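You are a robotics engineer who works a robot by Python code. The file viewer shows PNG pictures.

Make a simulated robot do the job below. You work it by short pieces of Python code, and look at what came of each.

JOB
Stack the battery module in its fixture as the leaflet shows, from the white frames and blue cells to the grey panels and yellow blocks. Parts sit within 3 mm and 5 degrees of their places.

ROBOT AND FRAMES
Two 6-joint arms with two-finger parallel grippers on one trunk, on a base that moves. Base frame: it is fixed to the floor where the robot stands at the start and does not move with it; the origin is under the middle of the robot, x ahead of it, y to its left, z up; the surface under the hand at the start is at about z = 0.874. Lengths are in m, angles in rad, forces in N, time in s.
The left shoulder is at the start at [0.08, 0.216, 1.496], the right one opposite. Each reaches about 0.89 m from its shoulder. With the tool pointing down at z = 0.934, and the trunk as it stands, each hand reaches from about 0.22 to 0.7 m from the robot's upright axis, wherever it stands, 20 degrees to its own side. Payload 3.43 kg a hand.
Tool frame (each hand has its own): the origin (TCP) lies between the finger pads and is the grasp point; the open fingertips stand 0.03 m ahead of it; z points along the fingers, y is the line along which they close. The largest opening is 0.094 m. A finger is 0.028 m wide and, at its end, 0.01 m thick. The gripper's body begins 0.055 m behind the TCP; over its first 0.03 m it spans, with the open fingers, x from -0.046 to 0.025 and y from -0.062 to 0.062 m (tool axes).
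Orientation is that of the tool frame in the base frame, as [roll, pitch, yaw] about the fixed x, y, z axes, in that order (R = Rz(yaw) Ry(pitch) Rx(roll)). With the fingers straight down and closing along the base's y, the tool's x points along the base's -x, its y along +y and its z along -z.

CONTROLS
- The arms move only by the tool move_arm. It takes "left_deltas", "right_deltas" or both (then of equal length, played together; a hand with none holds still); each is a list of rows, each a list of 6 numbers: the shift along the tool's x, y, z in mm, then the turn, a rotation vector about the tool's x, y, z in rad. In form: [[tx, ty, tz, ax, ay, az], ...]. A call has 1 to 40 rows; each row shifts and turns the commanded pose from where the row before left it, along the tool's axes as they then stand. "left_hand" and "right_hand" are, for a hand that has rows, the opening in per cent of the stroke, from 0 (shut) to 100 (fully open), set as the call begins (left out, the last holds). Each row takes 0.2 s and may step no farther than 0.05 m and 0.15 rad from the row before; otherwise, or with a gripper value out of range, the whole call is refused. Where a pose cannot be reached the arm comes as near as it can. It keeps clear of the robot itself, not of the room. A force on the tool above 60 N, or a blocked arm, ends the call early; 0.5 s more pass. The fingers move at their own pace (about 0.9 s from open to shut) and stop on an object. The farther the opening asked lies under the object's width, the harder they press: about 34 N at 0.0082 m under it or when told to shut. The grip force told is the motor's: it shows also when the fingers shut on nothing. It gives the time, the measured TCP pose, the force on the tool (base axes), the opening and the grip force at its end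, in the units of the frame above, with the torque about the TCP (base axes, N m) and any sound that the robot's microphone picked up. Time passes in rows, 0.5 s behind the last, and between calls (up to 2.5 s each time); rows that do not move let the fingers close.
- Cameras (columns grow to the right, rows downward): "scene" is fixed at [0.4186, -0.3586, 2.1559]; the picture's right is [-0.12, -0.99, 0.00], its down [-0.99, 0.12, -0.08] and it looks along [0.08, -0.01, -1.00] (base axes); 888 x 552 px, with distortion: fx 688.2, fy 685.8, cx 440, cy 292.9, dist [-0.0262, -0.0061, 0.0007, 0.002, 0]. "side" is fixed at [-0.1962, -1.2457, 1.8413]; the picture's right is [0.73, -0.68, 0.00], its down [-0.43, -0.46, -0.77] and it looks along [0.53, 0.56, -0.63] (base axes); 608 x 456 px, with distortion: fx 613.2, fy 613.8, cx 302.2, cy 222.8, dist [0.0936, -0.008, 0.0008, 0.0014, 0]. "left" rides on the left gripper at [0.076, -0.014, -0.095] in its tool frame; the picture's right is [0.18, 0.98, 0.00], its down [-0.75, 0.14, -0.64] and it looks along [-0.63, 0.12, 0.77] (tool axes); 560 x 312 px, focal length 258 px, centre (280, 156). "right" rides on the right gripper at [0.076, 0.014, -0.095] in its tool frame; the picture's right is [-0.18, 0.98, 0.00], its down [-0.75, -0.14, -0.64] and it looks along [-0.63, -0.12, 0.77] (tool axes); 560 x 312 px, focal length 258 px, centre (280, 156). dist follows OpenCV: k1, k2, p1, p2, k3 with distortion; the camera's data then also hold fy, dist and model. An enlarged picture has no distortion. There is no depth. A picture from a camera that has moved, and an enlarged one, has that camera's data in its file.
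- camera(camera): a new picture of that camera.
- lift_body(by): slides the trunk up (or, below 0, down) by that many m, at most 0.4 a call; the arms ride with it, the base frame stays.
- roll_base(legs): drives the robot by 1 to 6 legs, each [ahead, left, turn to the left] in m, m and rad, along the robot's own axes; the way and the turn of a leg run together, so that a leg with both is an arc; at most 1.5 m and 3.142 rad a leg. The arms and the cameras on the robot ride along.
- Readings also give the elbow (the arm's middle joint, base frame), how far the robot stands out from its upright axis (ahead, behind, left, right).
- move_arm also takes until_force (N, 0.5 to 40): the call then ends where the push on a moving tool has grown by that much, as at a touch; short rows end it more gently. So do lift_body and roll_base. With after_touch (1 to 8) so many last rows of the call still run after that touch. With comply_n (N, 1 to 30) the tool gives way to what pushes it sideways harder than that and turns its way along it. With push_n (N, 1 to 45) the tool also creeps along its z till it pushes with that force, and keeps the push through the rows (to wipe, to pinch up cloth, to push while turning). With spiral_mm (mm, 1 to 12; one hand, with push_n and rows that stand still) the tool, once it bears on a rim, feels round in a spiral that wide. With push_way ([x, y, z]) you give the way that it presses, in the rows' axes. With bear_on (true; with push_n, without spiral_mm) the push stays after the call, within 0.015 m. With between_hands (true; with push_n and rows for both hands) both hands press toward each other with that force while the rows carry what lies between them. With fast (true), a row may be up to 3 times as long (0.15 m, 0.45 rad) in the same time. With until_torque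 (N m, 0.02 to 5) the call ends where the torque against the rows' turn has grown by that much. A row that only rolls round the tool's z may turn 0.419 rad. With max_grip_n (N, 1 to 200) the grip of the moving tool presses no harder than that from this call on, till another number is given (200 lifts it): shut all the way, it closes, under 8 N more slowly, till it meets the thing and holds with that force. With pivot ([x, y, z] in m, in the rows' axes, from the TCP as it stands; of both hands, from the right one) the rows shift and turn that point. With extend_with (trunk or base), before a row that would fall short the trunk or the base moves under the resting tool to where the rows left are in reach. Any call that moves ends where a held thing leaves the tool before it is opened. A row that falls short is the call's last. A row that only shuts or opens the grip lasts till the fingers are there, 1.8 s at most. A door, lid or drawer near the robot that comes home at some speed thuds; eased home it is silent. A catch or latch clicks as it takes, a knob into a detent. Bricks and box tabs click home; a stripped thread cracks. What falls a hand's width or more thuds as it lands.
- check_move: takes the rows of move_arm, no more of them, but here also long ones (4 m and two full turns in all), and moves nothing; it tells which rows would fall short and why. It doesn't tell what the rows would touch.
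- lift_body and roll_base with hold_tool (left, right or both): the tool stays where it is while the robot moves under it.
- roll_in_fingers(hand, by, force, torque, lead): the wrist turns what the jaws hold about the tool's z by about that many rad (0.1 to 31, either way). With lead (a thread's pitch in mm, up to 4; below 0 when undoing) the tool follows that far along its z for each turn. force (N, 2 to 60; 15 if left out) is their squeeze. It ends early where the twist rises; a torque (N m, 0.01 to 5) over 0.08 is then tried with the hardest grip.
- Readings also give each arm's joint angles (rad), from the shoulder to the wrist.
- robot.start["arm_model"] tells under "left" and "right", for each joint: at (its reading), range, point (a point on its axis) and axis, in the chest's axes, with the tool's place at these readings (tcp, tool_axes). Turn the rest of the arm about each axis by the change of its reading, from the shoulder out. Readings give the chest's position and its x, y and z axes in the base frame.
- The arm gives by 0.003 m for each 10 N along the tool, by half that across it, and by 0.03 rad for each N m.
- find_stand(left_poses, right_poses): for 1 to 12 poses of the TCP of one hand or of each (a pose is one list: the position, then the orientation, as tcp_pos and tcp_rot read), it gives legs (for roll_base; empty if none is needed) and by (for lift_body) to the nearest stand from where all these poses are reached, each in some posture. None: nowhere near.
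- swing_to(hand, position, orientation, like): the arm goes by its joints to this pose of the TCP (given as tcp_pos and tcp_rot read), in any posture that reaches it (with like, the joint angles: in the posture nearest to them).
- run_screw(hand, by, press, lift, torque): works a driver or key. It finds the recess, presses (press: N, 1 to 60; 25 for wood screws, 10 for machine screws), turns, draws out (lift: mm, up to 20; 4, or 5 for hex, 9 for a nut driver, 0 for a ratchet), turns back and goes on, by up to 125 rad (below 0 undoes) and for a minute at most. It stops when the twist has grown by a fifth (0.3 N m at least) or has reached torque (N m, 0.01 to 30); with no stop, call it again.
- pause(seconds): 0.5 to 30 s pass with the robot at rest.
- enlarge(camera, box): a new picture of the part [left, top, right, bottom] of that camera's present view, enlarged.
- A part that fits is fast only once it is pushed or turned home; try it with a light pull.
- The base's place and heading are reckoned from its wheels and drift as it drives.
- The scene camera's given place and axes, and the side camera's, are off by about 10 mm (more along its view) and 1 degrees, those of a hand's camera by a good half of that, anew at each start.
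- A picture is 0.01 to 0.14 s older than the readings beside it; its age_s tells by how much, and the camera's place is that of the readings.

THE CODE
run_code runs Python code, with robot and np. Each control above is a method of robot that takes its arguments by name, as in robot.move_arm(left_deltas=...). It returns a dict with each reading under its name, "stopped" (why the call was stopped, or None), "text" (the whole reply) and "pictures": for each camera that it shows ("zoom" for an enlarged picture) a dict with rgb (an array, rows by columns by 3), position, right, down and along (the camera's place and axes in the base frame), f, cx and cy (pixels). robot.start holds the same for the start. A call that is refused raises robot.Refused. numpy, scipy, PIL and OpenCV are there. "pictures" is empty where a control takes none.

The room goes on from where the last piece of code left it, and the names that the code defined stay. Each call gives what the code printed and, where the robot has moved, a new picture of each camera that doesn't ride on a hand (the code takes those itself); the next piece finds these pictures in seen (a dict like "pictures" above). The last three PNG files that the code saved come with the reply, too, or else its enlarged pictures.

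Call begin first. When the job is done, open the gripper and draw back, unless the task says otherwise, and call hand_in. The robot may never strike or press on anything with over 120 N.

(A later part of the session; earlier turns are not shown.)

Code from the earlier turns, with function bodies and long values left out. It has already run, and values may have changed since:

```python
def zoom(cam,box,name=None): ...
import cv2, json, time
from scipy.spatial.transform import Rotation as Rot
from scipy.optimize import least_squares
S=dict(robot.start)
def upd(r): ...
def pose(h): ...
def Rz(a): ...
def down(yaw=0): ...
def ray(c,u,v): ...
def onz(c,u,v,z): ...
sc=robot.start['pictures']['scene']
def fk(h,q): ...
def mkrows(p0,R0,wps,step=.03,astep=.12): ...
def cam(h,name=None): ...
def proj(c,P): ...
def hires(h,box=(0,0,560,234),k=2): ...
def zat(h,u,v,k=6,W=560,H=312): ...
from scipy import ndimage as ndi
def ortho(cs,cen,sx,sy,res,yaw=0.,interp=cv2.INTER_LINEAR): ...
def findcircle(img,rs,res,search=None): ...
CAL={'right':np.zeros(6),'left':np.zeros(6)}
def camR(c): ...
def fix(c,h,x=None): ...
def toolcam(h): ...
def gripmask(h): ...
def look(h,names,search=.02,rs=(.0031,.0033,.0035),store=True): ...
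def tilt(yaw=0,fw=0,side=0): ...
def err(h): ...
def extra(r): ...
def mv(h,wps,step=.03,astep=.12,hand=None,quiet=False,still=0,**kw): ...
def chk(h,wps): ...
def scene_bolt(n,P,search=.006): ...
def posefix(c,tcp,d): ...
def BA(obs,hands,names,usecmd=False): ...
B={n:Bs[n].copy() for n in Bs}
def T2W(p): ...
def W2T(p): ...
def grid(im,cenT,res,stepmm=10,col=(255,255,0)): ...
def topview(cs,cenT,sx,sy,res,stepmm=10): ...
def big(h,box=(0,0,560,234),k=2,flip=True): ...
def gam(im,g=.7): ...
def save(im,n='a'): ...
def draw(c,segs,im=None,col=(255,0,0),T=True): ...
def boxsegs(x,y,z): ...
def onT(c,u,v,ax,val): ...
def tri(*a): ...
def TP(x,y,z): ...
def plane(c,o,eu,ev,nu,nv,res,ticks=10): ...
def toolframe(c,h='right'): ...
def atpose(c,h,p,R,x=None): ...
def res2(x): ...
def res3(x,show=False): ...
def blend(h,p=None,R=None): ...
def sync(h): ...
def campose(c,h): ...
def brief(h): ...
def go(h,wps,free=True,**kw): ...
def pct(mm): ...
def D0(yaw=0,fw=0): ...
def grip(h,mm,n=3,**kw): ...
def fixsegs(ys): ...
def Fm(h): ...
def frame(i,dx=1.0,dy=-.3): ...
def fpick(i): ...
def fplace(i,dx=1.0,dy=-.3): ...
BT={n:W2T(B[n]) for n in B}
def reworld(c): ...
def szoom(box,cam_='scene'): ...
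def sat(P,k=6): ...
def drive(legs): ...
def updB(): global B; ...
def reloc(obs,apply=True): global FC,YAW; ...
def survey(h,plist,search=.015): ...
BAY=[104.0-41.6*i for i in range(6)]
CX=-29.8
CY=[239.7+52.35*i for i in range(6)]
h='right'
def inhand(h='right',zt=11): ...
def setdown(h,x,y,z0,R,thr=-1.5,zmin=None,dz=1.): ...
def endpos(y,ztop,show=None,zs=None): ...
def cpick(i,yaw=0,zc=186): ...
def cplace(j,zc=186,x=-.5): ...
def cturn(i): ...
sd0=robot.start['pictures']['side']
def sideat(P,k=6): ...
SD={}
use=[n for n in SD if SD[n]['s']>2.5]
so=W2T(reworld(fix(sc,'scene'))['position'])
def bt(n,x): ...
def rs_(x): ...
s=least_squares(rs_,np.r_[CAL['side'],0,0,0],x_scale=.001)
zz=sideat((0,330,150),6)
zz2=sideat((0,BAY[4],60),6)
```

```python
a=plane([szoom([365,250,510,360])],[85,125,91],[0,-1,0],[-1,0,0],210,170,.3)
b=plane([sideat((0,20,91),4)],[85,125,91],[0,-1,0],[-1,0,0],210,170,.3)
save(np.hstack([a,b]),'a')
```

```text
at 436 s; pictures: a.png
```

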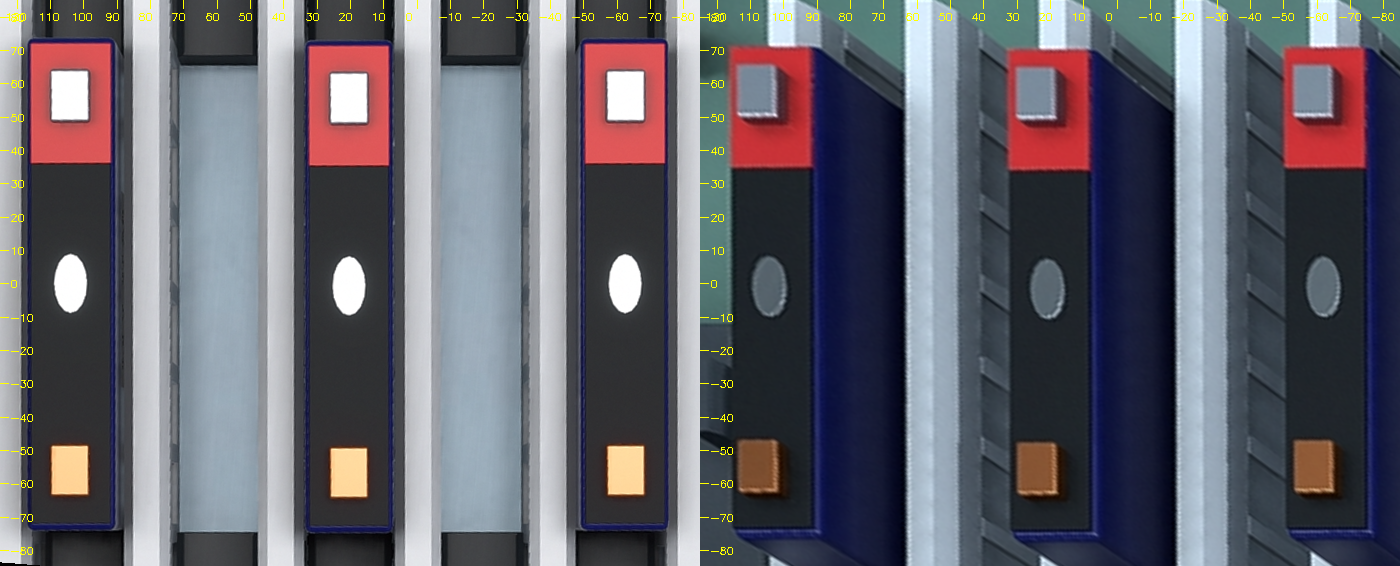

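```python
def cplace(j,zc=186,x=-.5,dR=(0,0,0),dz=0):
    h='right'; y=BAY[j]+.3; R=Rot.from_rotvec(np.array(dR)/1000).as_matrix()@D0()
    r=go(h,(TP(x,y,zc),R),step=.02,still=3,quiet=True)
    if r['bad']: return False
    if zc>190:
        r=go(h,(TP(x,y,186),R),step=.004,until_force=6,still=3,quiet=True)
        if r['bad']: return False
    r=go(h,(TP(x,y,175),R),step=.005,still=4)
    e=endpos(BAY[j],164.5+dz,'a'); print('end',e)
    if e is None or np.abs(e[:2]).max()>3.5 or not 22<e[2]<28: return False
    x-=.7*(e[0]-.2); y-=.5*e[1]
    r=go(h,[(TP(x,y,174),R),(TP(x,y,160),R)],step=.002,until_force=6,free=False,still=3)
    if r['bad']: return False
    F=Fm(h); y+=np.clip(F[1]*.25,-1,1) if abs(F[1])>.8 else 0
    r=go(h,(TP(x,y,137),R),step=.003,until_force=6,free=False,still=4)
    if r['bad']: return False
    for k in range(3):
        e=endpos(BAY[j],126.5+dz,'a'); print('end',e)
        if e is None or abs(e[0])>3 or not 22<e[2]<28: return False
        if abs(e[0]-.2)<.45: break
        x-=e[0]-.2; go(h,(TP(x,y,137),R),free=False,still=3,quiet=True)
    r=go(h,(TP(x,y,124),R),step=.0015,until_force=5,free=False,still=4)
    if r['bad']: return False
    r=go(h,(TP(x,y,105),R),step=.002,until_force=6,free=False,still=4)
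    if r['bad']: return False
    z=setdown(h,x,y,102.5,R,thr=-2.5)
    if z is None: return False
    grip(h,31.5,4)
    r=go(h,(TP(x,y,130),R),step=.004,free=False,still=2)
    r=go(h,(TP(x,y,150),R),step=.02,still=2,quiet=True)
    return not r['bad']
print(cplace(5,208,-2.8,(-2,-5,0),1))
```

```text
r t 444.6 T [  -1.7 -103.7  175.8] rv [-0.008 -0.001  0.002] m-c [ 1.1 -0.   0.8] [-6.  4.  2.] F [0.16, -0.27, -7.63] M [-0.01, 0.0, 0.02] gap 0.0265 gF 34.1 
end [ 2.84 -0.75 25.1 ]
r t 447.2 T [  -4.3 -103.2  159.3] rv [ 0.001 -0.003 -0.001] m-c [ 0.4  0.1 -0.7] [ 2.  2. -1.] F [-0.33, -1.1, -7.91] M [-0.11, 0.04, -0.07] gap 0.0265 gF 34.3 
r t 449.8 T [  -2.4 -103.3  137.6] rv [ 0.001 -0.003 -0.001] m-c [2.3 0.2 0.6] [ 2.  2. -1.] F [0.07, -0.69, -7.62] M [-0.07, -0.01, -0.07] gap 0.0265 gF 34.3 
end [ 1.66  0.45 25.3 ]
end [-0.52  0.65 25.1 ]
end [-0.48  0.7  25.2 ]
r t 455.3 T [  -3.8 -103.6  122.7] rv [ 0.003 -0.003 -0.001] m-c [ 0.9 -0.1 -1.3] [ 4.  2. -1.] F [-0.08, -0.4, -7.73] M [-0.03, 0.03, -0.06] gap 0.0265 gF 34.3 
r t 458.3 T [  -3.1 -103.6  105.1] rv [ 0.003 -0.003 -0.001] m-c [ 1.6 -0.1  0.1] [ 4.  2. -1.] F [0.02, -0.47, -7.9] M [-0.05, 0.02, -0.03] gap 0.0265 gF 33.4 
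102.5 [-0.5 -1.  -7.7] | 101.5 [-0.2 -0.6 -7.7] | 100.5 [ 0.2 -0.1 -6.7] | 99.5 [-0.3 -0.6 -4.8] | 98.5 [ 0.1 -0.1 -1.7] | 
r t 463.0 T [  -3.1 -103.8  102.6] rv [ 0.001 -0.008 -0.   ] m-c [ 1.6 -0.3  4.1] [ 2. -3. -0.] F [0.11, -0.13, -1.75] M [-0.08, -0.17, -0.06] gap 0.0265 gF 33.6 
r t 465.8 T [  -5.1 -104.2  102.5] rv [ 0.003 -0.006  0.001] m-c [-0.4 -0.6  4. ] [ 4. -1.  1.] F [-0.08, -0.17, -0.81] M [-0.03, 0.03, 0.0] gap 0.0313 gF 0.0 
r t 468.3 T [  -3.6 -104.3  130. ] rv [ 0.003 -0.006  0.001] m-c [ 1.1 -0.8 -0. ] [ 4. -1.  1.] F [-0.29, 0.07, 0.14] M [0.0, -0.02, -0.01] gap 0.0313 gF 0.0 
True
at 469 s; pictures: scene, side, a.png
```

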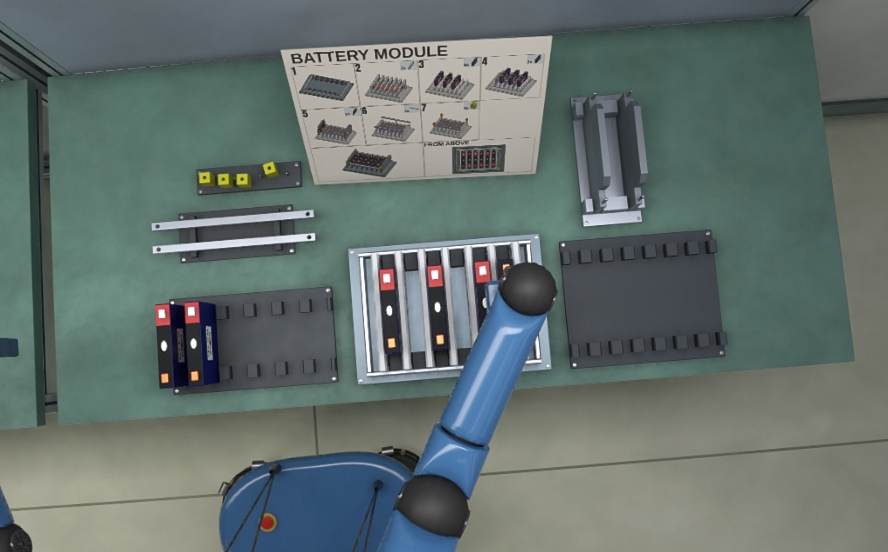

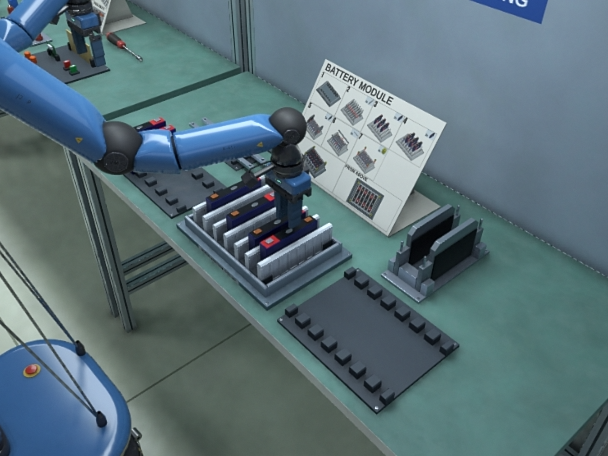

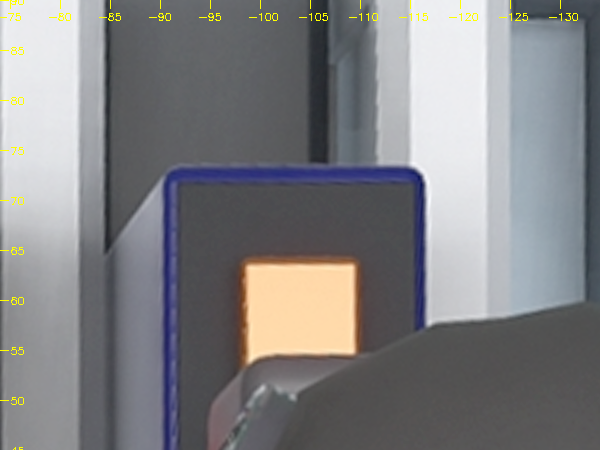

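```python
def ventx():
    c1=inhand(); im=plane(c1,[20,9,-11],[0,-1,0],[-1,0,0],18,40,.1,ticks=0).astype(float).mean(2)
    prof=im[:,80:100].mean(1); g=np.gradient(ndi.gaussian_filter1d(prof,1.5))
    best=max(((g[a]-g[a+L],a,L) for a in range(20,200) for L in range(172,188)))
    save(gam(plane(c1,[80,25,-11],[0,-1,0],[-1,0,0],50,150,.25)),'b')
    return 20-(best[1]+best[2]/2)*.1
def turned(i,j):
    r=go(h,[(TP(CX,300,165),D0()),(TP(CX,CY[i],165),D0(1.5)),(TP(CX,CY[i],165),D0(np.pi))],hand=pct(39),still=2,quiet=True)
    if r['bad'] or not(cpick(i,np.pi,208) and cturn(i)): return False
    vx=ventx(); print('vent',vx)
    if abs(vx)>5: return False
    return cplace(j,208,-vx)
print(turned(4,3))
```

```text
r t 482.4 T [-28.6 449.8  96.4] rv [-0.003 -0.003 -3.141] m-c [1.2 0.7 0.4] [-2.  2.  1.] F [0.24, 0.34, 0.27] M [-0.03, 0.01, 0.03] gap 0.0393 gF 0.1 
r t 484.0 T [-30. 449.  95.] rv [-0.005 -0.007 -3.141] m-c [-0.4 -0.2 -1.1] [-4.  3.  0.] F [-0.3, -1.13, 0.13] M [-0.14, -0.23, -0.05] gap 0.0262 gF 34.0 
r t 486.3 T [-29.3 449.7 112.8] rv [-0.005 -0.004 -3.141] m-c [ 0.5  0.6 -2.2] [-2.  3.  1.] F [0.25, 0.25, -7.72] M [0.0, 0.0, 0.01] gap 0.0262 gF 33.9 
r t 488.2 T [-29.9 449.3 207.9] rv [-0.005 -0.004 -3.141] m-c [-0.1  0.2 -0.1] [-2.  3.  1.] F [-0.14, -0.06, -7.52] M [0.01, 0.01, -0.02] gap 0.0262 gF 33.8 
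r t 495.3 T [  1.8 330.5 208.4] rv [-0.005 -0.005  0.001] m-c [1.8 0.4 0.4] [-5. -5.  1.] F [0.22, 0.33, -7.54] M [0.01, 0.02, 0.0] gap 0.0262 gF 34.1 
vent 3.25
r t 503.7 T [ -1.9 -19.5 174.6] rv [-0.003 -0.004  0.003] m-c [ 1.4  0.9 -0.4] [-3. -4.  3.] F [-0.21, -0.09, -7.72] M [0.03, 0.0, 0.0] gap 0.0262 gF 34.2 
end [ 0.94  0.05 25.3 ]
r t 506.1 T [ -1.9 -20.3 160.6] rv [-0.001 -0.003  0.003] m-c [1.8 0.1 0.6] [-1. -3.  3.] F [0.31, -0.46, -7.98] M [0.0, 0.01, 0.0] gap 0.0262 gF 34.1 
r t 508.7 T [ -4.5 -21.7 136.4] rv [ 0.002 -0.002 -0.   ] m-c [-0.8 -1.2 -0.6] [ 2. -2. -0.] F [0.05, -0.61, -7.95] M [-0.08, 0.01, -0.04] gap 0.0262 gF 34.5 
end [-0.59 -0.2  25.2 ]
end [ 0.35 -0.5  25.4 ]
r t 512.4 T [ -3.7 -21.6 125.1] rv [ 0.006 -0.001  0.002] m-c [-0.8 -1.   1.1] [ 6. -1.  2.] F [-0.12, -0.01, -7.94] M [0.0, 0.0, 0.02] gap 0.0262 gF 33.8 
r t 515.4 T [ -1.6 -21.3 106. ] rv [ 0.005 -0.001  0.002] m-c [ 1.3 -0.8  1. ] [ 5. -1.  2.] F [0.31, 0.19, -7.97] M [-0.01, 0.01, -0.01] gap 0.0262 gF 33.7 
102.5 [ 0.2  0.4 -8.2] | 101.5 [ 0.3 -0.1 -7.5] | 100.5 [ 0.3 -0.2 -7.3] | 99.5 [-0.1  0.3 -6.6] | 98.5 [ 0.3 -0.1 -4.2] | 97.5 [-0.5 -0.4 -0.8] | 
r t 521.0 T [ -2.8 -21.   99.9] rv [-0.002 -0.004  0.002] m-c [ 0.1 -0.5  2.4] [-2. -4.  2.] F [-0.54, -0.33, -0.79] M [-0.11, -0.26, 0.03] gap 0.0262 gF 33.6 
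r t 524.0 T [ -2.5 -19.8 100.2] rv [ 0.001 -0.002  0.002] m-c [0.5 0.7 2.7] [ 1. -2.  2.] F [0.06, 0.03, -0.75] M [0.0, -0.02, -0.02] gap 0.0313 gF 0.0 
r t 526.2 T [ -2.9 -19.5 130. ] rv [ 0.001 -0.002  0.002] m-c [ 0.1  1.  -0. ] [ 1. -2.  2.] F [-0.45, -0.41, 0.5] M [-0.04, 0.0, -0.01] gap 0.0313 gF 0.1 
True
at 527 s; pictures: scene, side, b.png, a.png
```

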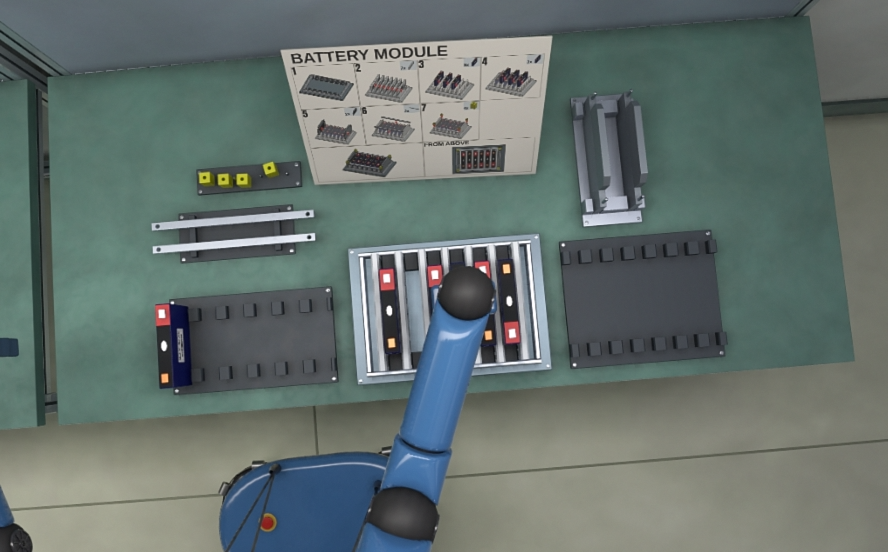

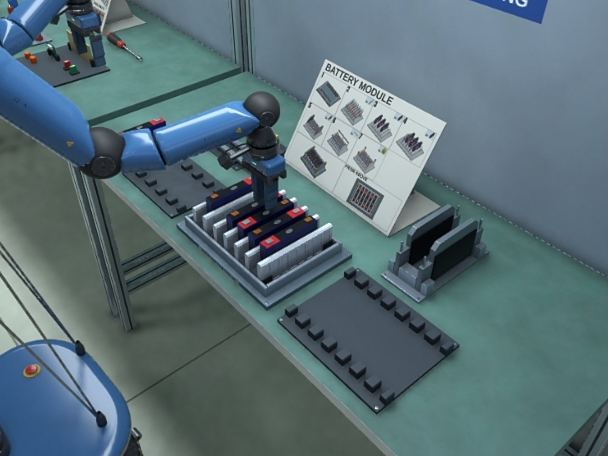

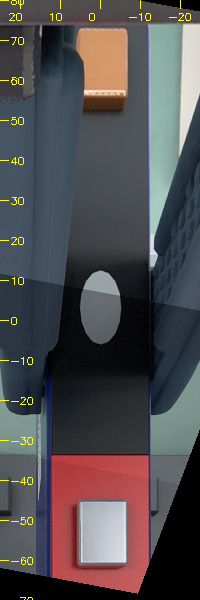

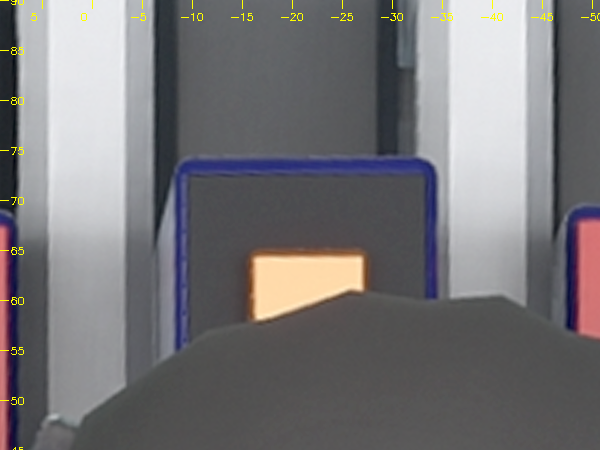

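```python
ok=turned(5,1); print(ok)
if ok:
    go(h,(TP(-30,330,165),D0()),still=2)
    zs=szoom([340,228,565,390]); save(plane(zs,[125,185,91],[0,-1,0],[-1,0,0],370,250,.33),'a')
    zoom('side',[170,160,360,310],'b')
```

```text
r t 539.6 T [-29.1 501.1  96.7] rv [-0.     0.006 -3.139] m-c [ 0.7 -0.4  0.7] [ 4. -0.  3.] F [0.21, 0.26, -0.16] M [-0.02, -0.02, -0.03] gap 0.0393 gF 0.0 
r t 541.2 T [-28.9 500.7  96.2] rv [-0.003  0.002 -3.139] m-c [ 0.8 -0.7  0.1] [1. 2. 2.] F [0.07, -0.74, 0.01] M [-0.04, -0.31, 0.02] gap 0.0262 gF 34.2 
r t 543.5 T [-29.9 501.1 116.4] rv [-0.003  0.006 -3.138] m-c [-0.1 -0.4  1.4] [4. 2. 4.] F [-0.04, -0.08, -7.73] M [-0.01, -0.01, 0.0] gap 0.0262 gF 34.6 
r t 545.4 T [-27.8 501.6 208.6] rv [-0.003  0.006 -3.138] m-c [2.  0.  0.6] [4. 2. 4.] F [-0.11, -0.35, -6.92] M [0.02, -0.01, 0.0] gap 0.0262 gF 34.0 
r t 552.5 T [ -0.3 330.1 208.8] rv [ 0.002 -0.    -0.   ] m-c [-0.3  0.1  0.8] [ 2. -0. -0.] F [-0.28, -0.36, -8.12] M [0.03, 0.0, 0.03] gap 0.0262 gF 34.1 
vent 2.0
r t 560.2 T [ -1.8  61.5 175.8] rv [0.001 0.    0.001] m-c [ 0.2 -1.3  0.8] [ 1. -0.  1.] F [0.09, 0.19, -8.08] M [-0.03, 0.0, 0.01] gap 0.0262 gF 34.1 
end [ 1.16 -0.75 25.1 ]
r t 562.6 T [ -3.9  62.8 161. ] rv [0.001 0.    0.001] m-c [-1.2 -0.3  1. ] [ 1. -0.  1.] F [-0.13, 0.06, -7.87] M [-0.03, 0.02, -0.01] gap 0.0262 gF 33.4 
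r t 565.2 T [ -3.4  61.7 136.7] rv [0.001 0.002 0.001] m-c [-0.8 -1.4 -0.3] [1. 2. 1.] F [0.08, -0.12, -8.15] M [-0.01, 0.01, 0.0] gap 0.0262 gF 33.4 
end [ 0.27 -0.35 25.3 ]
r t 568.0 T [ -1.8  62.  125.4] rv [0.001 0.003 0.001] m-c [ 0.8 -1.2  1.4] [1. 3. 1.] F [0.09, -0.36, -7.98] M [-0.07, 0.01, -0.01] gap 0.0262 gF 34.1 
r t 571.0 T [ -3.8  62.7 106.7] rv [-0.006 -0.001  0.001] m-c [-1.2 -0.4  1.7] [-6. -1.  1.] F [0.0, -1.42, -7.73] M [-0.16, 0.0, -0.01] gap 0.0262 gF 34.6 
102.5 [ 0.2 -2.4 -7.3] | 101.5 [-0.1 -2.5 -7.4] | 100.5 [-0.  -2.3 -4.9] | 99.5 [-0.1 -2.4 -2.1] | 
r t 574.8 T [ -3.7  62.7 102.5] rv [-0.005 -0.003  0.001] m-c [-1.1 -0.4  3. ] [-5. -3.  1.] F [-0.19, -2.43, -2.1] M [-0.11, 0.14, -0.01] gap 0.0262 gF 34.1 
r t 577.7 T [ -3.8  62.4 102.5] rv [-0.001  0.002 -0.001] m-c [-1.2 -0.7  3. ] [-1.  2. -1.] F [0.15, -0.25, -0.72] M [0.0, -0.02, 0.02] gap 0.0314 gF 0.0 
r t 579.8 T [ -2.   62.4 131.4] rv [-0.001  0.    -0.001] m-c [ 0.6 -0.7  1.4] [-1.  0. -1.] F [-0.37, 0.14, -0.01] M [0.02, 0.01, -0.01] gap 0.0314 gF 0.1 
True
r t 583.0 T [-30.2 328.2 167.7] rv [-0.001  0.002 -0.001] m-c [-0.3 -1.8  2.7] [-1.  2. -1.] F [-0.28, 0.15, 0.0] M [-0.01, 0.03, 0.01] gap 0.0314 gF 0.1
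at 583 s; pictures: scene, side, a.png, b.png
```

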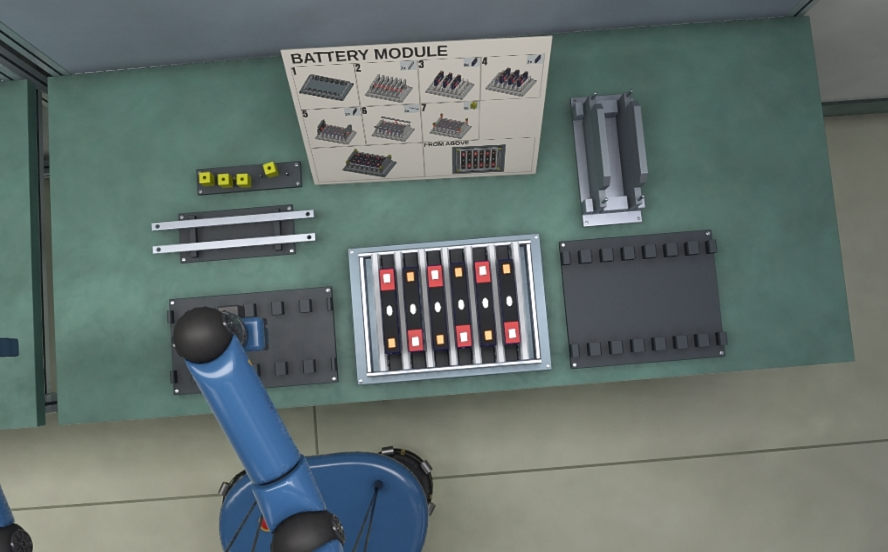

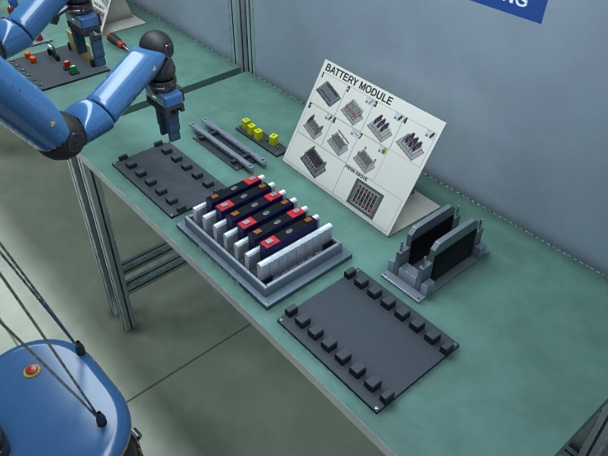

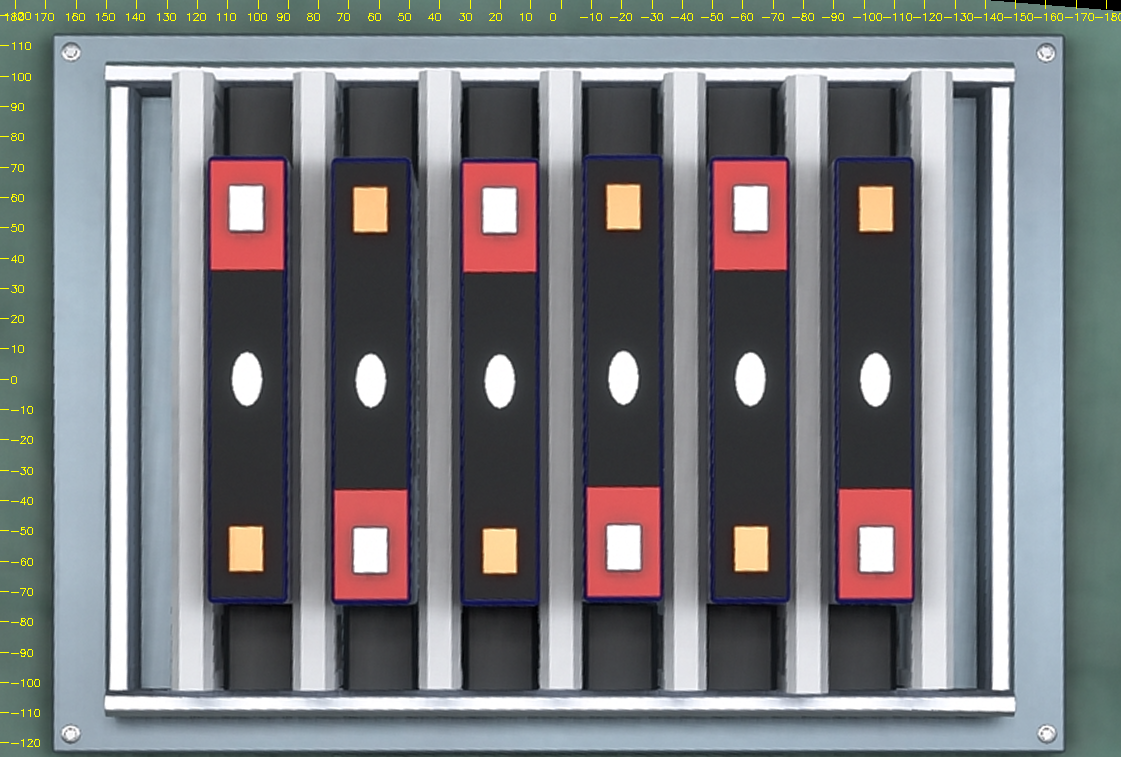

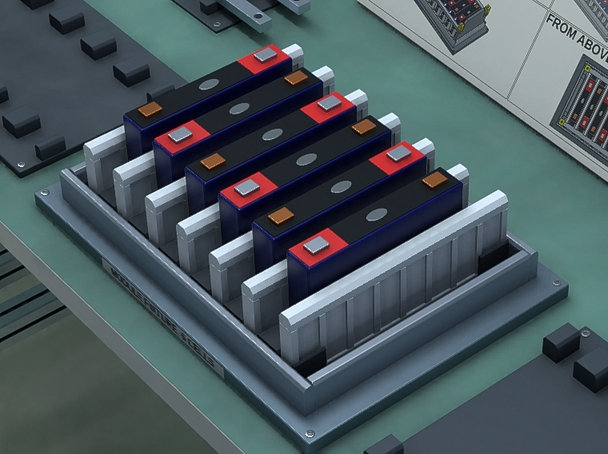

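```python
zoom('scene',[305,105,365,148],'a')
ps=szoom([550,85,690,235]); save(ps['rgb'],'b')
pd=szoom([380,195,500,300],'side'); save(gam(cv2.resize(pd['rgb'],None,fx=2,fy=2,interpolation=cv2.INTER_CUBIC)),'c')
```

```text
at 583 s; pictures: a.png, b.png, c.png
```

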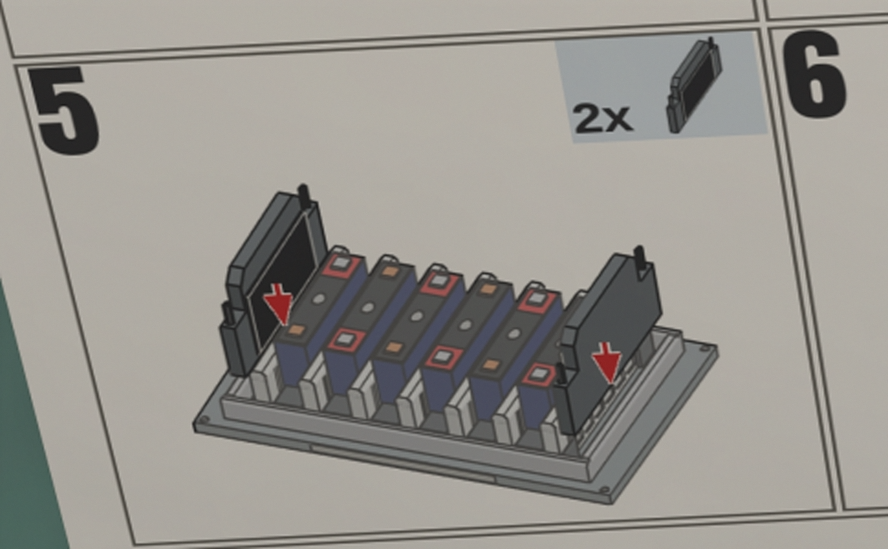

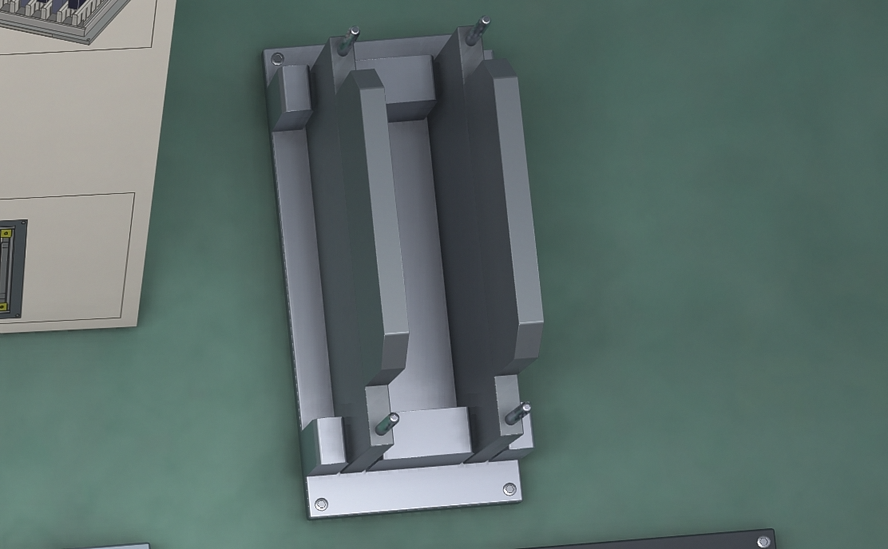

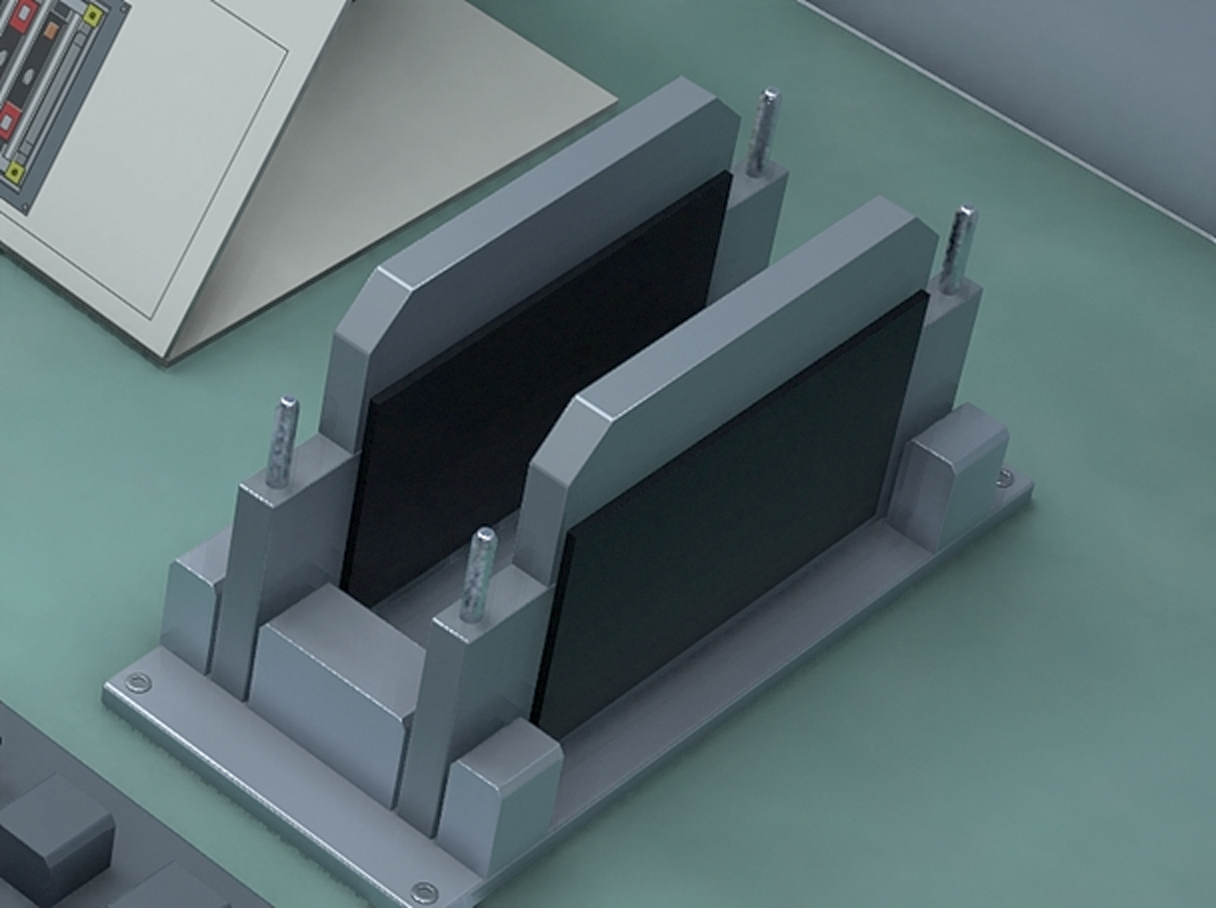

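```python
for n,(a,b) in dict(AnP=((394,417),(289,401)),AfP=((355,32),(769,93)),AtnL=((385,334),(380,267)),AtnR=((409,332),(411,290)),AtfL=((360,89),(681,76)),AtfR=((383,87),(712,96)),AsL=((370,446),(239,484)),AsR=((394,444),(273,507)),BnP=((527,406),(486,533)),BfP=((486,21),(966,210)),BtnL=((520,323),(577,397)),BtnR=((543,322),(611,420)),BsL=((500,436),(432,618)),BsR=((524,434),(468,642)),bolt=((321.5,505),(139,683))).items():
    print(n,tri((ps,a[0]+.5,a[1]+.5),(pd,(b[0]+.5)/2,(b[1]+.5)/2)))
```

```text
AnP (array([ 164.36, -288.5 ,   90.89]), [0.49, 0.49])
AfP (array([ 354.64, -288.15,   91.82]), [0.14, 0.14])
AtnL (array([ 200.54, -283.07,  111.44]), [0.3, 0.3])
AtnR (array([ 200.21, -294.18,  111.41]), [0.75, 0.75])
AtfL (array([ 319.5 , -282.66,  112.08]), [0.23, 0.23])
AtfR (array([ 319.3 , -293.44,  112.12]), [0.53, 0.53])
AsL (array([ 156.49, -282.53,   63.22]), [0.22, 0.22])
AsR (array([ 156.38, -294.21,   63.63]), [0.3, 0.3])
BnP (array([ 164.35, -352.43,   91.42]), [0.51, 0.51])
BfP (array([ 355.  , -352.18,   91.36]), [0.08, 0.08])
BtnL (array([ 200.42, -347.07,  111.27]), [0.53, 0.53])
BtnR (array([ 200.01, -357.94,  111.37]), [0.49, 0.49])
BsL (array([ 156.25, -346.57,   63.45]), [0.13, 0.13])
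BsR (array([ 156.14, -358.21,   63.96]), [0.19, 0.19])
bolt (array([ 140.51, -271.43,   -5.53]), [0.21, 0.21])
at 583 s; pictures: none, as the robot has not moved
```

```python
print('pad',onT(pd,570.5/2,535.5/2,1,-361.3),onT(pd,929/2,294/2,1,-361.3),onT(pd,877/2,517/2,1,-361.3))
s1=reworld(fix(seen['scene'],'scene')); s2=reworld(fix(seen['side'],'side'))
s1.update({k:sc[k] for k in('dist','fy')}); s2.update({k:sd0[k] for k in('dist','fy')})
for n,a,b in(('TL',(281,50),(325,60)),('TR',(551,36),(445,123)),('BL',(316,184),(283,160)),('BR',(535,174),(388,236))): print(n,tri((s1,*a),(s2,*b)))
print(S['trunk travel left (down, up)'])
drive([[0,-.40,0],[.135,-.12,0]])
```

```text
pad [ 186.1444 -361.3      83.762 ] [ 329.4896 -361.3      82.6669] [ 331.5127 -361.3       2.9843]
TL (array([407.23, 230.78, 249.51]), [2.7, 2.7])
TR (array([ 393.56, -187.  ,  251.02]), [2.1, 2.1])
BL (array([257.06, 233.02,  -7.26]), [0.53, 0.53])
BR (array([ 243.2 , -183.75,   -8.15]), [0.88, 0.88])
[-0.828, 0.012]
None [0.0527, -0.5134, -0.011]
[0.0526, -0.5132, -0.009] [0.0515, -0.5116, 1.4971]
r t 590.7 T [ 120.4 -193.8  167.7] rv [-0.001  0.    -0.001] m-c [0. 0. 0.] [0. 0. 0.] F [0.0, -0.05, -0.15] M [-0.04, -0.03, -0.01] gap 0.0314 gF 0.0
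at 591 s; pictures: scene, side
```

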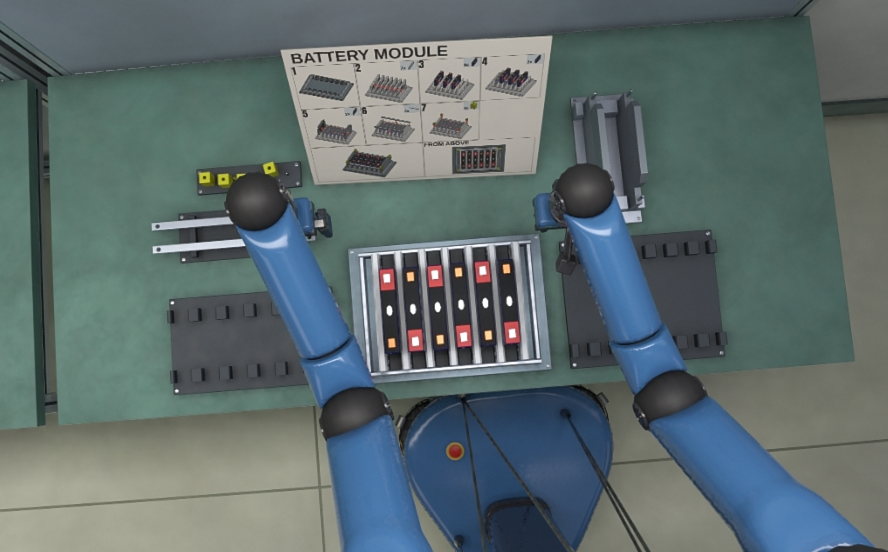

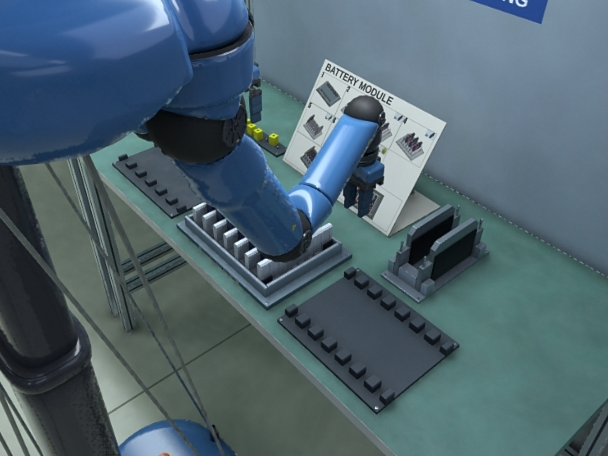

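```python
wp=[([.48,.06,1.07],down(0)),([.33,.09,1.04],down(0)),([.19,.06,1.02],down(0))]
if chk('left',wp): mv('left',wp)
r=upd(robot.lift_body(by=.011)); extra(r); r=upd(robot.pause(seconds=2)); extra(r); sync('left'); sync('right'); brief('right'); print(S['trunk travel left (down, up)'],S['chest position'])
pl=[(TP(70,-200,160),D0()),(TP(-120,-190,140),D0()),(TP(-120,160,150),D0()),(TP(0,150,150),D0()),(TP(110,-320,165),D0()),(TP(60,-440,160),D0())]
pl=[pl[0],pl[1],pl[2],pl[3],(TP(0,-150,160),D0()),pl[4],pl[5]]
if chk('right',pl):
    ob=survey('right',pl); reloc(ob)
```

```text
every row is in reach
l t 595.2 T [-317.4  430.4  146.2] rv [-0.001 -0.004  0.038] m-c [-2.1 -0.1  0.1] [-1. -4. -1.] F [0.0, 0.5, 0.5] M [-0.04, -0.04, -0.01] gap 0.0941 gF 0.1 
r t 598.0 T [ 120.6 -193.   179. ] rv [-0.001  0.    -0.001] m-c [0. 0. 0.] [0. 0. 0.] F [-0.16, -0.12, 0.02] M [-0.02, -0.01, -0.05] gap 0.0314 gF 0.0 
[-0.839, 0.001] [0.0529, -0.5112, 1.5066]
right hand would fall short: row 6, 7, 8, 9 (row 6: the arm would meet the robot's body; short by 0.061 m and 0.0 rad; another posture of the arm reaches the last pose; with extend_with the robot looks for a place from which the rows are in reach)
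at 598 s; pictures: scene, side
```

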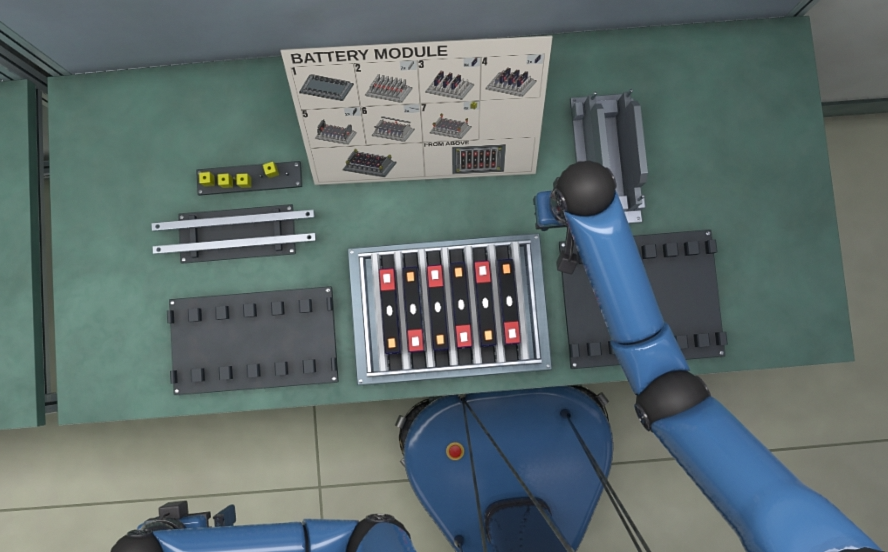

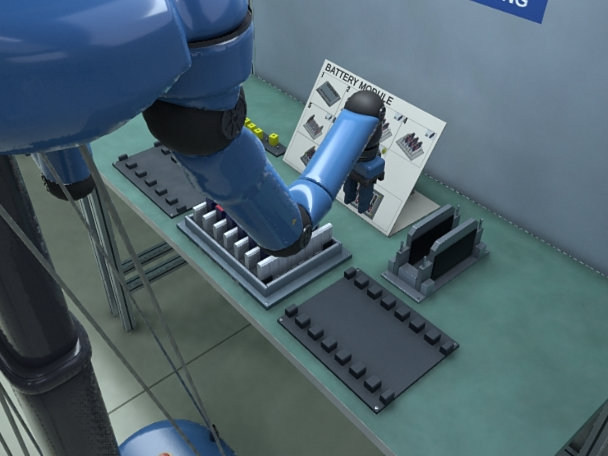

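```python
PX=259.6; PY=[-288.3,-352.3]; ES=141.7
print('A'); chk('right',[(TP(PX,PY[0],160),D0()),(TP(PX,PY[0],121),D0()),(TP(PX,PY[0],235),D0()),(TP(190,PY[0],235),D0()),(TP(150,-100,235),D0()),(TP(0,ES,235),D0()),(TP(0,ES,123),D0())])
print('B'); chk('right',[(TP(PX,PY[1],160),D0()),(TP(PX,PY[1],121),D0()),(TP(PX,PY[1],166),D0()),(TP(0,-330,166),D0()),(TP(0,-320,166),D0(1.5)),(TP(0,-310,166),D0(2.8)),(TP(0,-250,166),D0(np.pi)),(TP(0,-ES,168),D0(np.pi)),(TP(0,-ES,123),D0(np.pi))])
```

```text
A
every row is in reach
B
every row is in reach
at 598 s; pictures: scene, side
```

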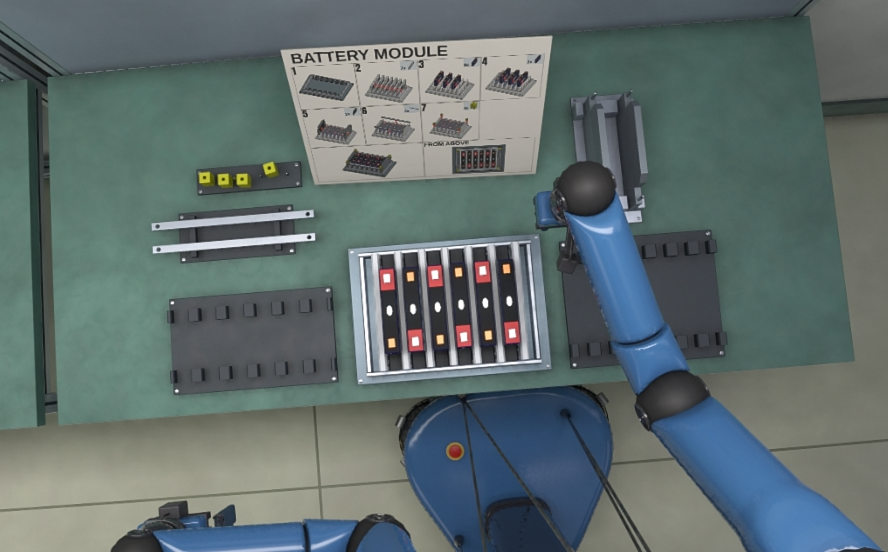

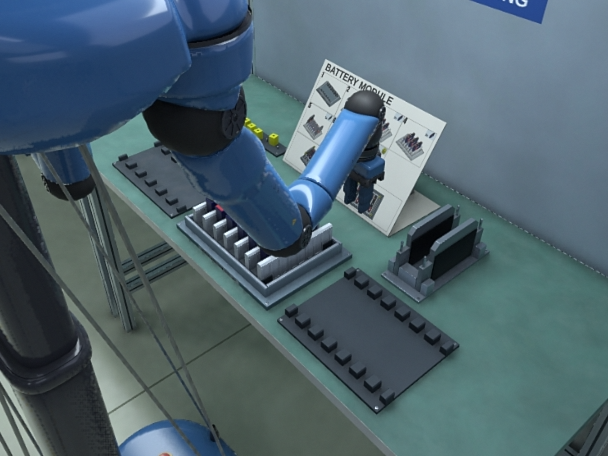

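```python
grip('right',94,5)
pl=[(TP(70,-200,160),D0()),(TP(-120,-200,140),D0()),(TP(0,-100,160),D0()),(TP(20,160,160),D0()),(TP(20,160,160),D0(.7)),(TP(60,-150,160),D0()),(TP(100,-320,165),D0()),(TP(60,-440,160),D0())]
if chk('right',pl):
    ob=survey('right',pl); reloc(ob)
```

```text
r t 599.9 T [ 120.1 -193.4  178.8] rv [-0.001  0.002 -0.001] m-c [-0.5 -0.4 -0.2] [ 0.  2. -0.] F [-0.03, -0.02, -0.04] M [-0.02, -0.01, -0.02] gap 0.0941 gF 0.0 
right hand would fall short: row 8, 9, 10 (row 8: the arm is stretched; short by 0.005 m and 0.0 rad; another posture of the arm reaches the last pose; with extend_with the robot looks for a place from which the rows are in reach)
at 600 s; pictures: scene, side
```

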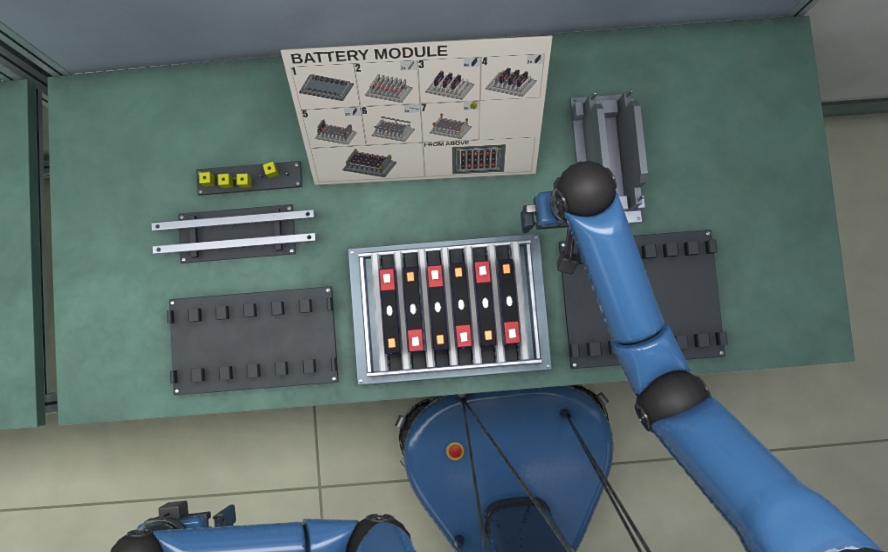

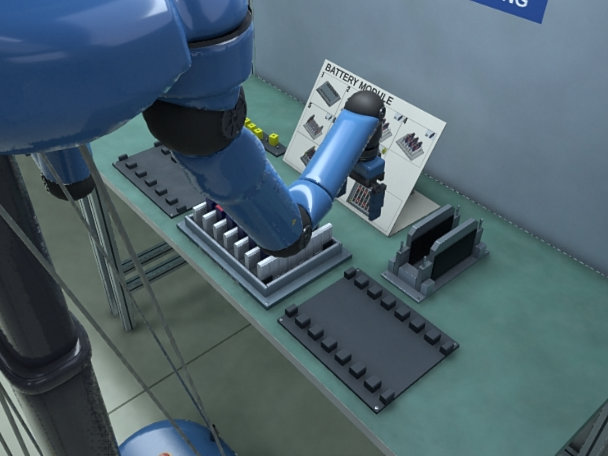

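```python
drive([[.02,.03,0]])
print('A'); chk('right',[(TP(PX,PY[0],160),D0()),(TP(PX+12,PY[0],121),D0()),(TP(PX,PY[0],235),D0()),(TP(190,PY[0],235),D0()),(TP(150,-100,235),D0()),(TP(0,ES,235),D0()),(TP(10,ES+10,123),D0())])
print('B'); chk('right',[(TP(PX,PY[1],160),D0()),(TP(PX+12,PY[1],121),D0()),(TP(PX,PY[1],166),D0()),(TP(0,-330,164),D0()),(TP(0,-320,164),D0(1.5)),(TP(0,-310,164),D0(2.6)),(TP(0,-240,164),D0(np.pi)),(TP(0,-ES,168),D0(np.pi)),(TP(0,-ES,123),D0(np.pi))])
pl=[(TP(70,-200,160),D0()),(TP(-110,-220,140),D0()),(TP(0,-100,160),D0()),(TP(20,160,160),D0()),(TP(20,160,160),D0(.7)),(TP(60,-150,160),D0()),(TP(100,-320,165),D0()),(TP(60,-440,160),D0())]
if chk('right',pl):
    ob=survey('right',pl); reloc(ob)
```

```text
None [0.0718, -0.4826, -0.014]
[0.0715, -0.483, -0.014] [0.0717, -0.4815, 1.508]
r t 604.3 T [ 138.9 -162.6  178.7] rv [ 0.001 -0.001 -0.002] m-c [0. 0. 0.] [0. 0. 0.] F [-0.14, -0.11, -0.07] M [0.04, 0.0, 0.0] gap 0.0941 gF 0.0 
A
every row is in reach
B
every row is in reach
every row is in reach
r t 605.6 T [  70.3 -198.6  161.4] rv [ 0.001 -0.001 -0.002] m-c [0.3 1.4 1.4] [ 1. -1. -2.] F [0.0, 0.03, 0.1] M [0.04, 0.02, -0.01] gap 0.0941 gF 0.0 
    [('fFR', 2.9, [1.4, -6.8]), ('rFL', 3.5, [1.3, -6.9]), ('rFR', 3.3, [1.3, -8.3]), ('pNL', 3.3, [1.7, -7.3]), ('pNR', 3.1, [1.7, -7.8])]
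r t 607.7 T [-109.  -219.6  140. ] rv [ 0.001 -0.002 -0.002] m-c [ 1.   0.4 -0. ] [ 1. -2. -2.] F [-0.22, -0.05, 0.14] M [0.01, 0.0, -0.01] gap 0.0941 gF 0.2 
    [('fFR', 2.6, [0.1, -6.8]), ('fNR', 3.3, [0.3, -5.8]), ('rFL', 1.1, [3.8, -13.8]), ('rNL', 3.7, [0.5, -5.9]), ('rNR', 2.3, [0.2, -7.5]), ('pNL', 3.3, [1.7, -7.2]), ('pNR', 3.3, [1.7, -7.8])]
r t 609.8 T [  -1.4 -102.4  160. ] rv [ 0.001 -0.001 -0.002] m-c [-1.5 -2.3 -0. ] [ 1. -1. -2.] F [0.27, 0.09, 0.03] M [-0.01, 0.01, -0.02] gap 0.0941 gF 0.0 
    [('fFL', 0.8, [11.0, 8.9]), ('fFR', 3.1, [0.2, -6.8])]
r t 612.4 T [ 19.8 160.6 160.3] rv [ 0.001 -0.001 -0.002] m-c [-0.2  0.6  0.3] [ 1. -1. -2.] F [0.11, 0.5, -0.16] M [0.0, 0.0, 0.01] gap 0.0941 gF 0.1 
    [('fFL', 2.9, [2.3, -7.9]), ('cFR', 3.2, [2.1, -7.3])]
r t 614.3 T [ 19.1 161.5 158.7] rv [0.    0.    0.704] m-c [-0.9  1.6 -1.3] [0. 0. 4.] F [-0.12, 0.06, -0.21] M [0.03, 0.01, 0.02] gap 0.0941 gF 0.1 
    [('fFL', 2.9, [3.2, -6.9]), ('cFR', 3.3, [3.5, -6.8]), ('bFR', 0.8, [-9.5, 11.3]), ('bNR', 3.4, [1.6, -8.5]), ('kNR', 2.9, [4.6, -7.1])]
r t 617.4 T [  59.4 -149.   159.9] rv [0.002 0.002 0.001] m-c [-0.6  1.  -0.1] [2. 2. 1.] F [-0.13, -0.46, 0.15] M [0.0, -0.02, 0.02] gap 0.0941 gF 0.1 
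    [('fFR', 3.0, [-0.1, -5.5]), ('rFL', 3.1, [-0.5, -5.4]), ('pNR', 3.3, [-0.6, -6.5])]
r t 619.5 T [ 102.6 -319.4  164.7] rv [0.002 0.002 0.001] m-c [ 2.6  0.5 -0.3] [2. 2. 1.] F [0.12, -0.41, -0.52] M [0.03, 0.01, 0.01] gap 0.0941 gF 0.0 
    [('fFR', 3.0, [0.7, -5.0]), ('rFL', 3.6, [0.5, -5.4]), ('rFR', 3.6, [0.4, -5.6]), ('pFL', 1.1, [0.2, -3.7]), ('pNL', 3.3, [0.6, -5.3]), ('pNR', 3.4, [0.4, -5.3])]
r t 621.2 T [  59.  -441.6  162.2] rv [0.002 0.002 0.001] m-c [-1.  -1.5  2.2] [2. 2. 1.] F [-0.26, -0.14, -0.09] M [-0.04, -0.02, 0.0] gap 0.0941 gF 0.0 
    [('rFL', 3.3, [-1.0, -7.1]), ('rFR', 3.3, [-0.9, -7.1]), ('pNL', 3.2, [-0.5, -6.7]), ('pNR', 3.3, [-0.9, -7.0])]
res 31 bNR [0.2 1.8]
reloc [ 0.94 -6.16  0.46 -2.77] sd [0.36 0.32 0.32 0.88] n 29
at 621 s; pictures: scene, side, 706_zoom.png, 707_zoom.png, 708_zoom.png
```

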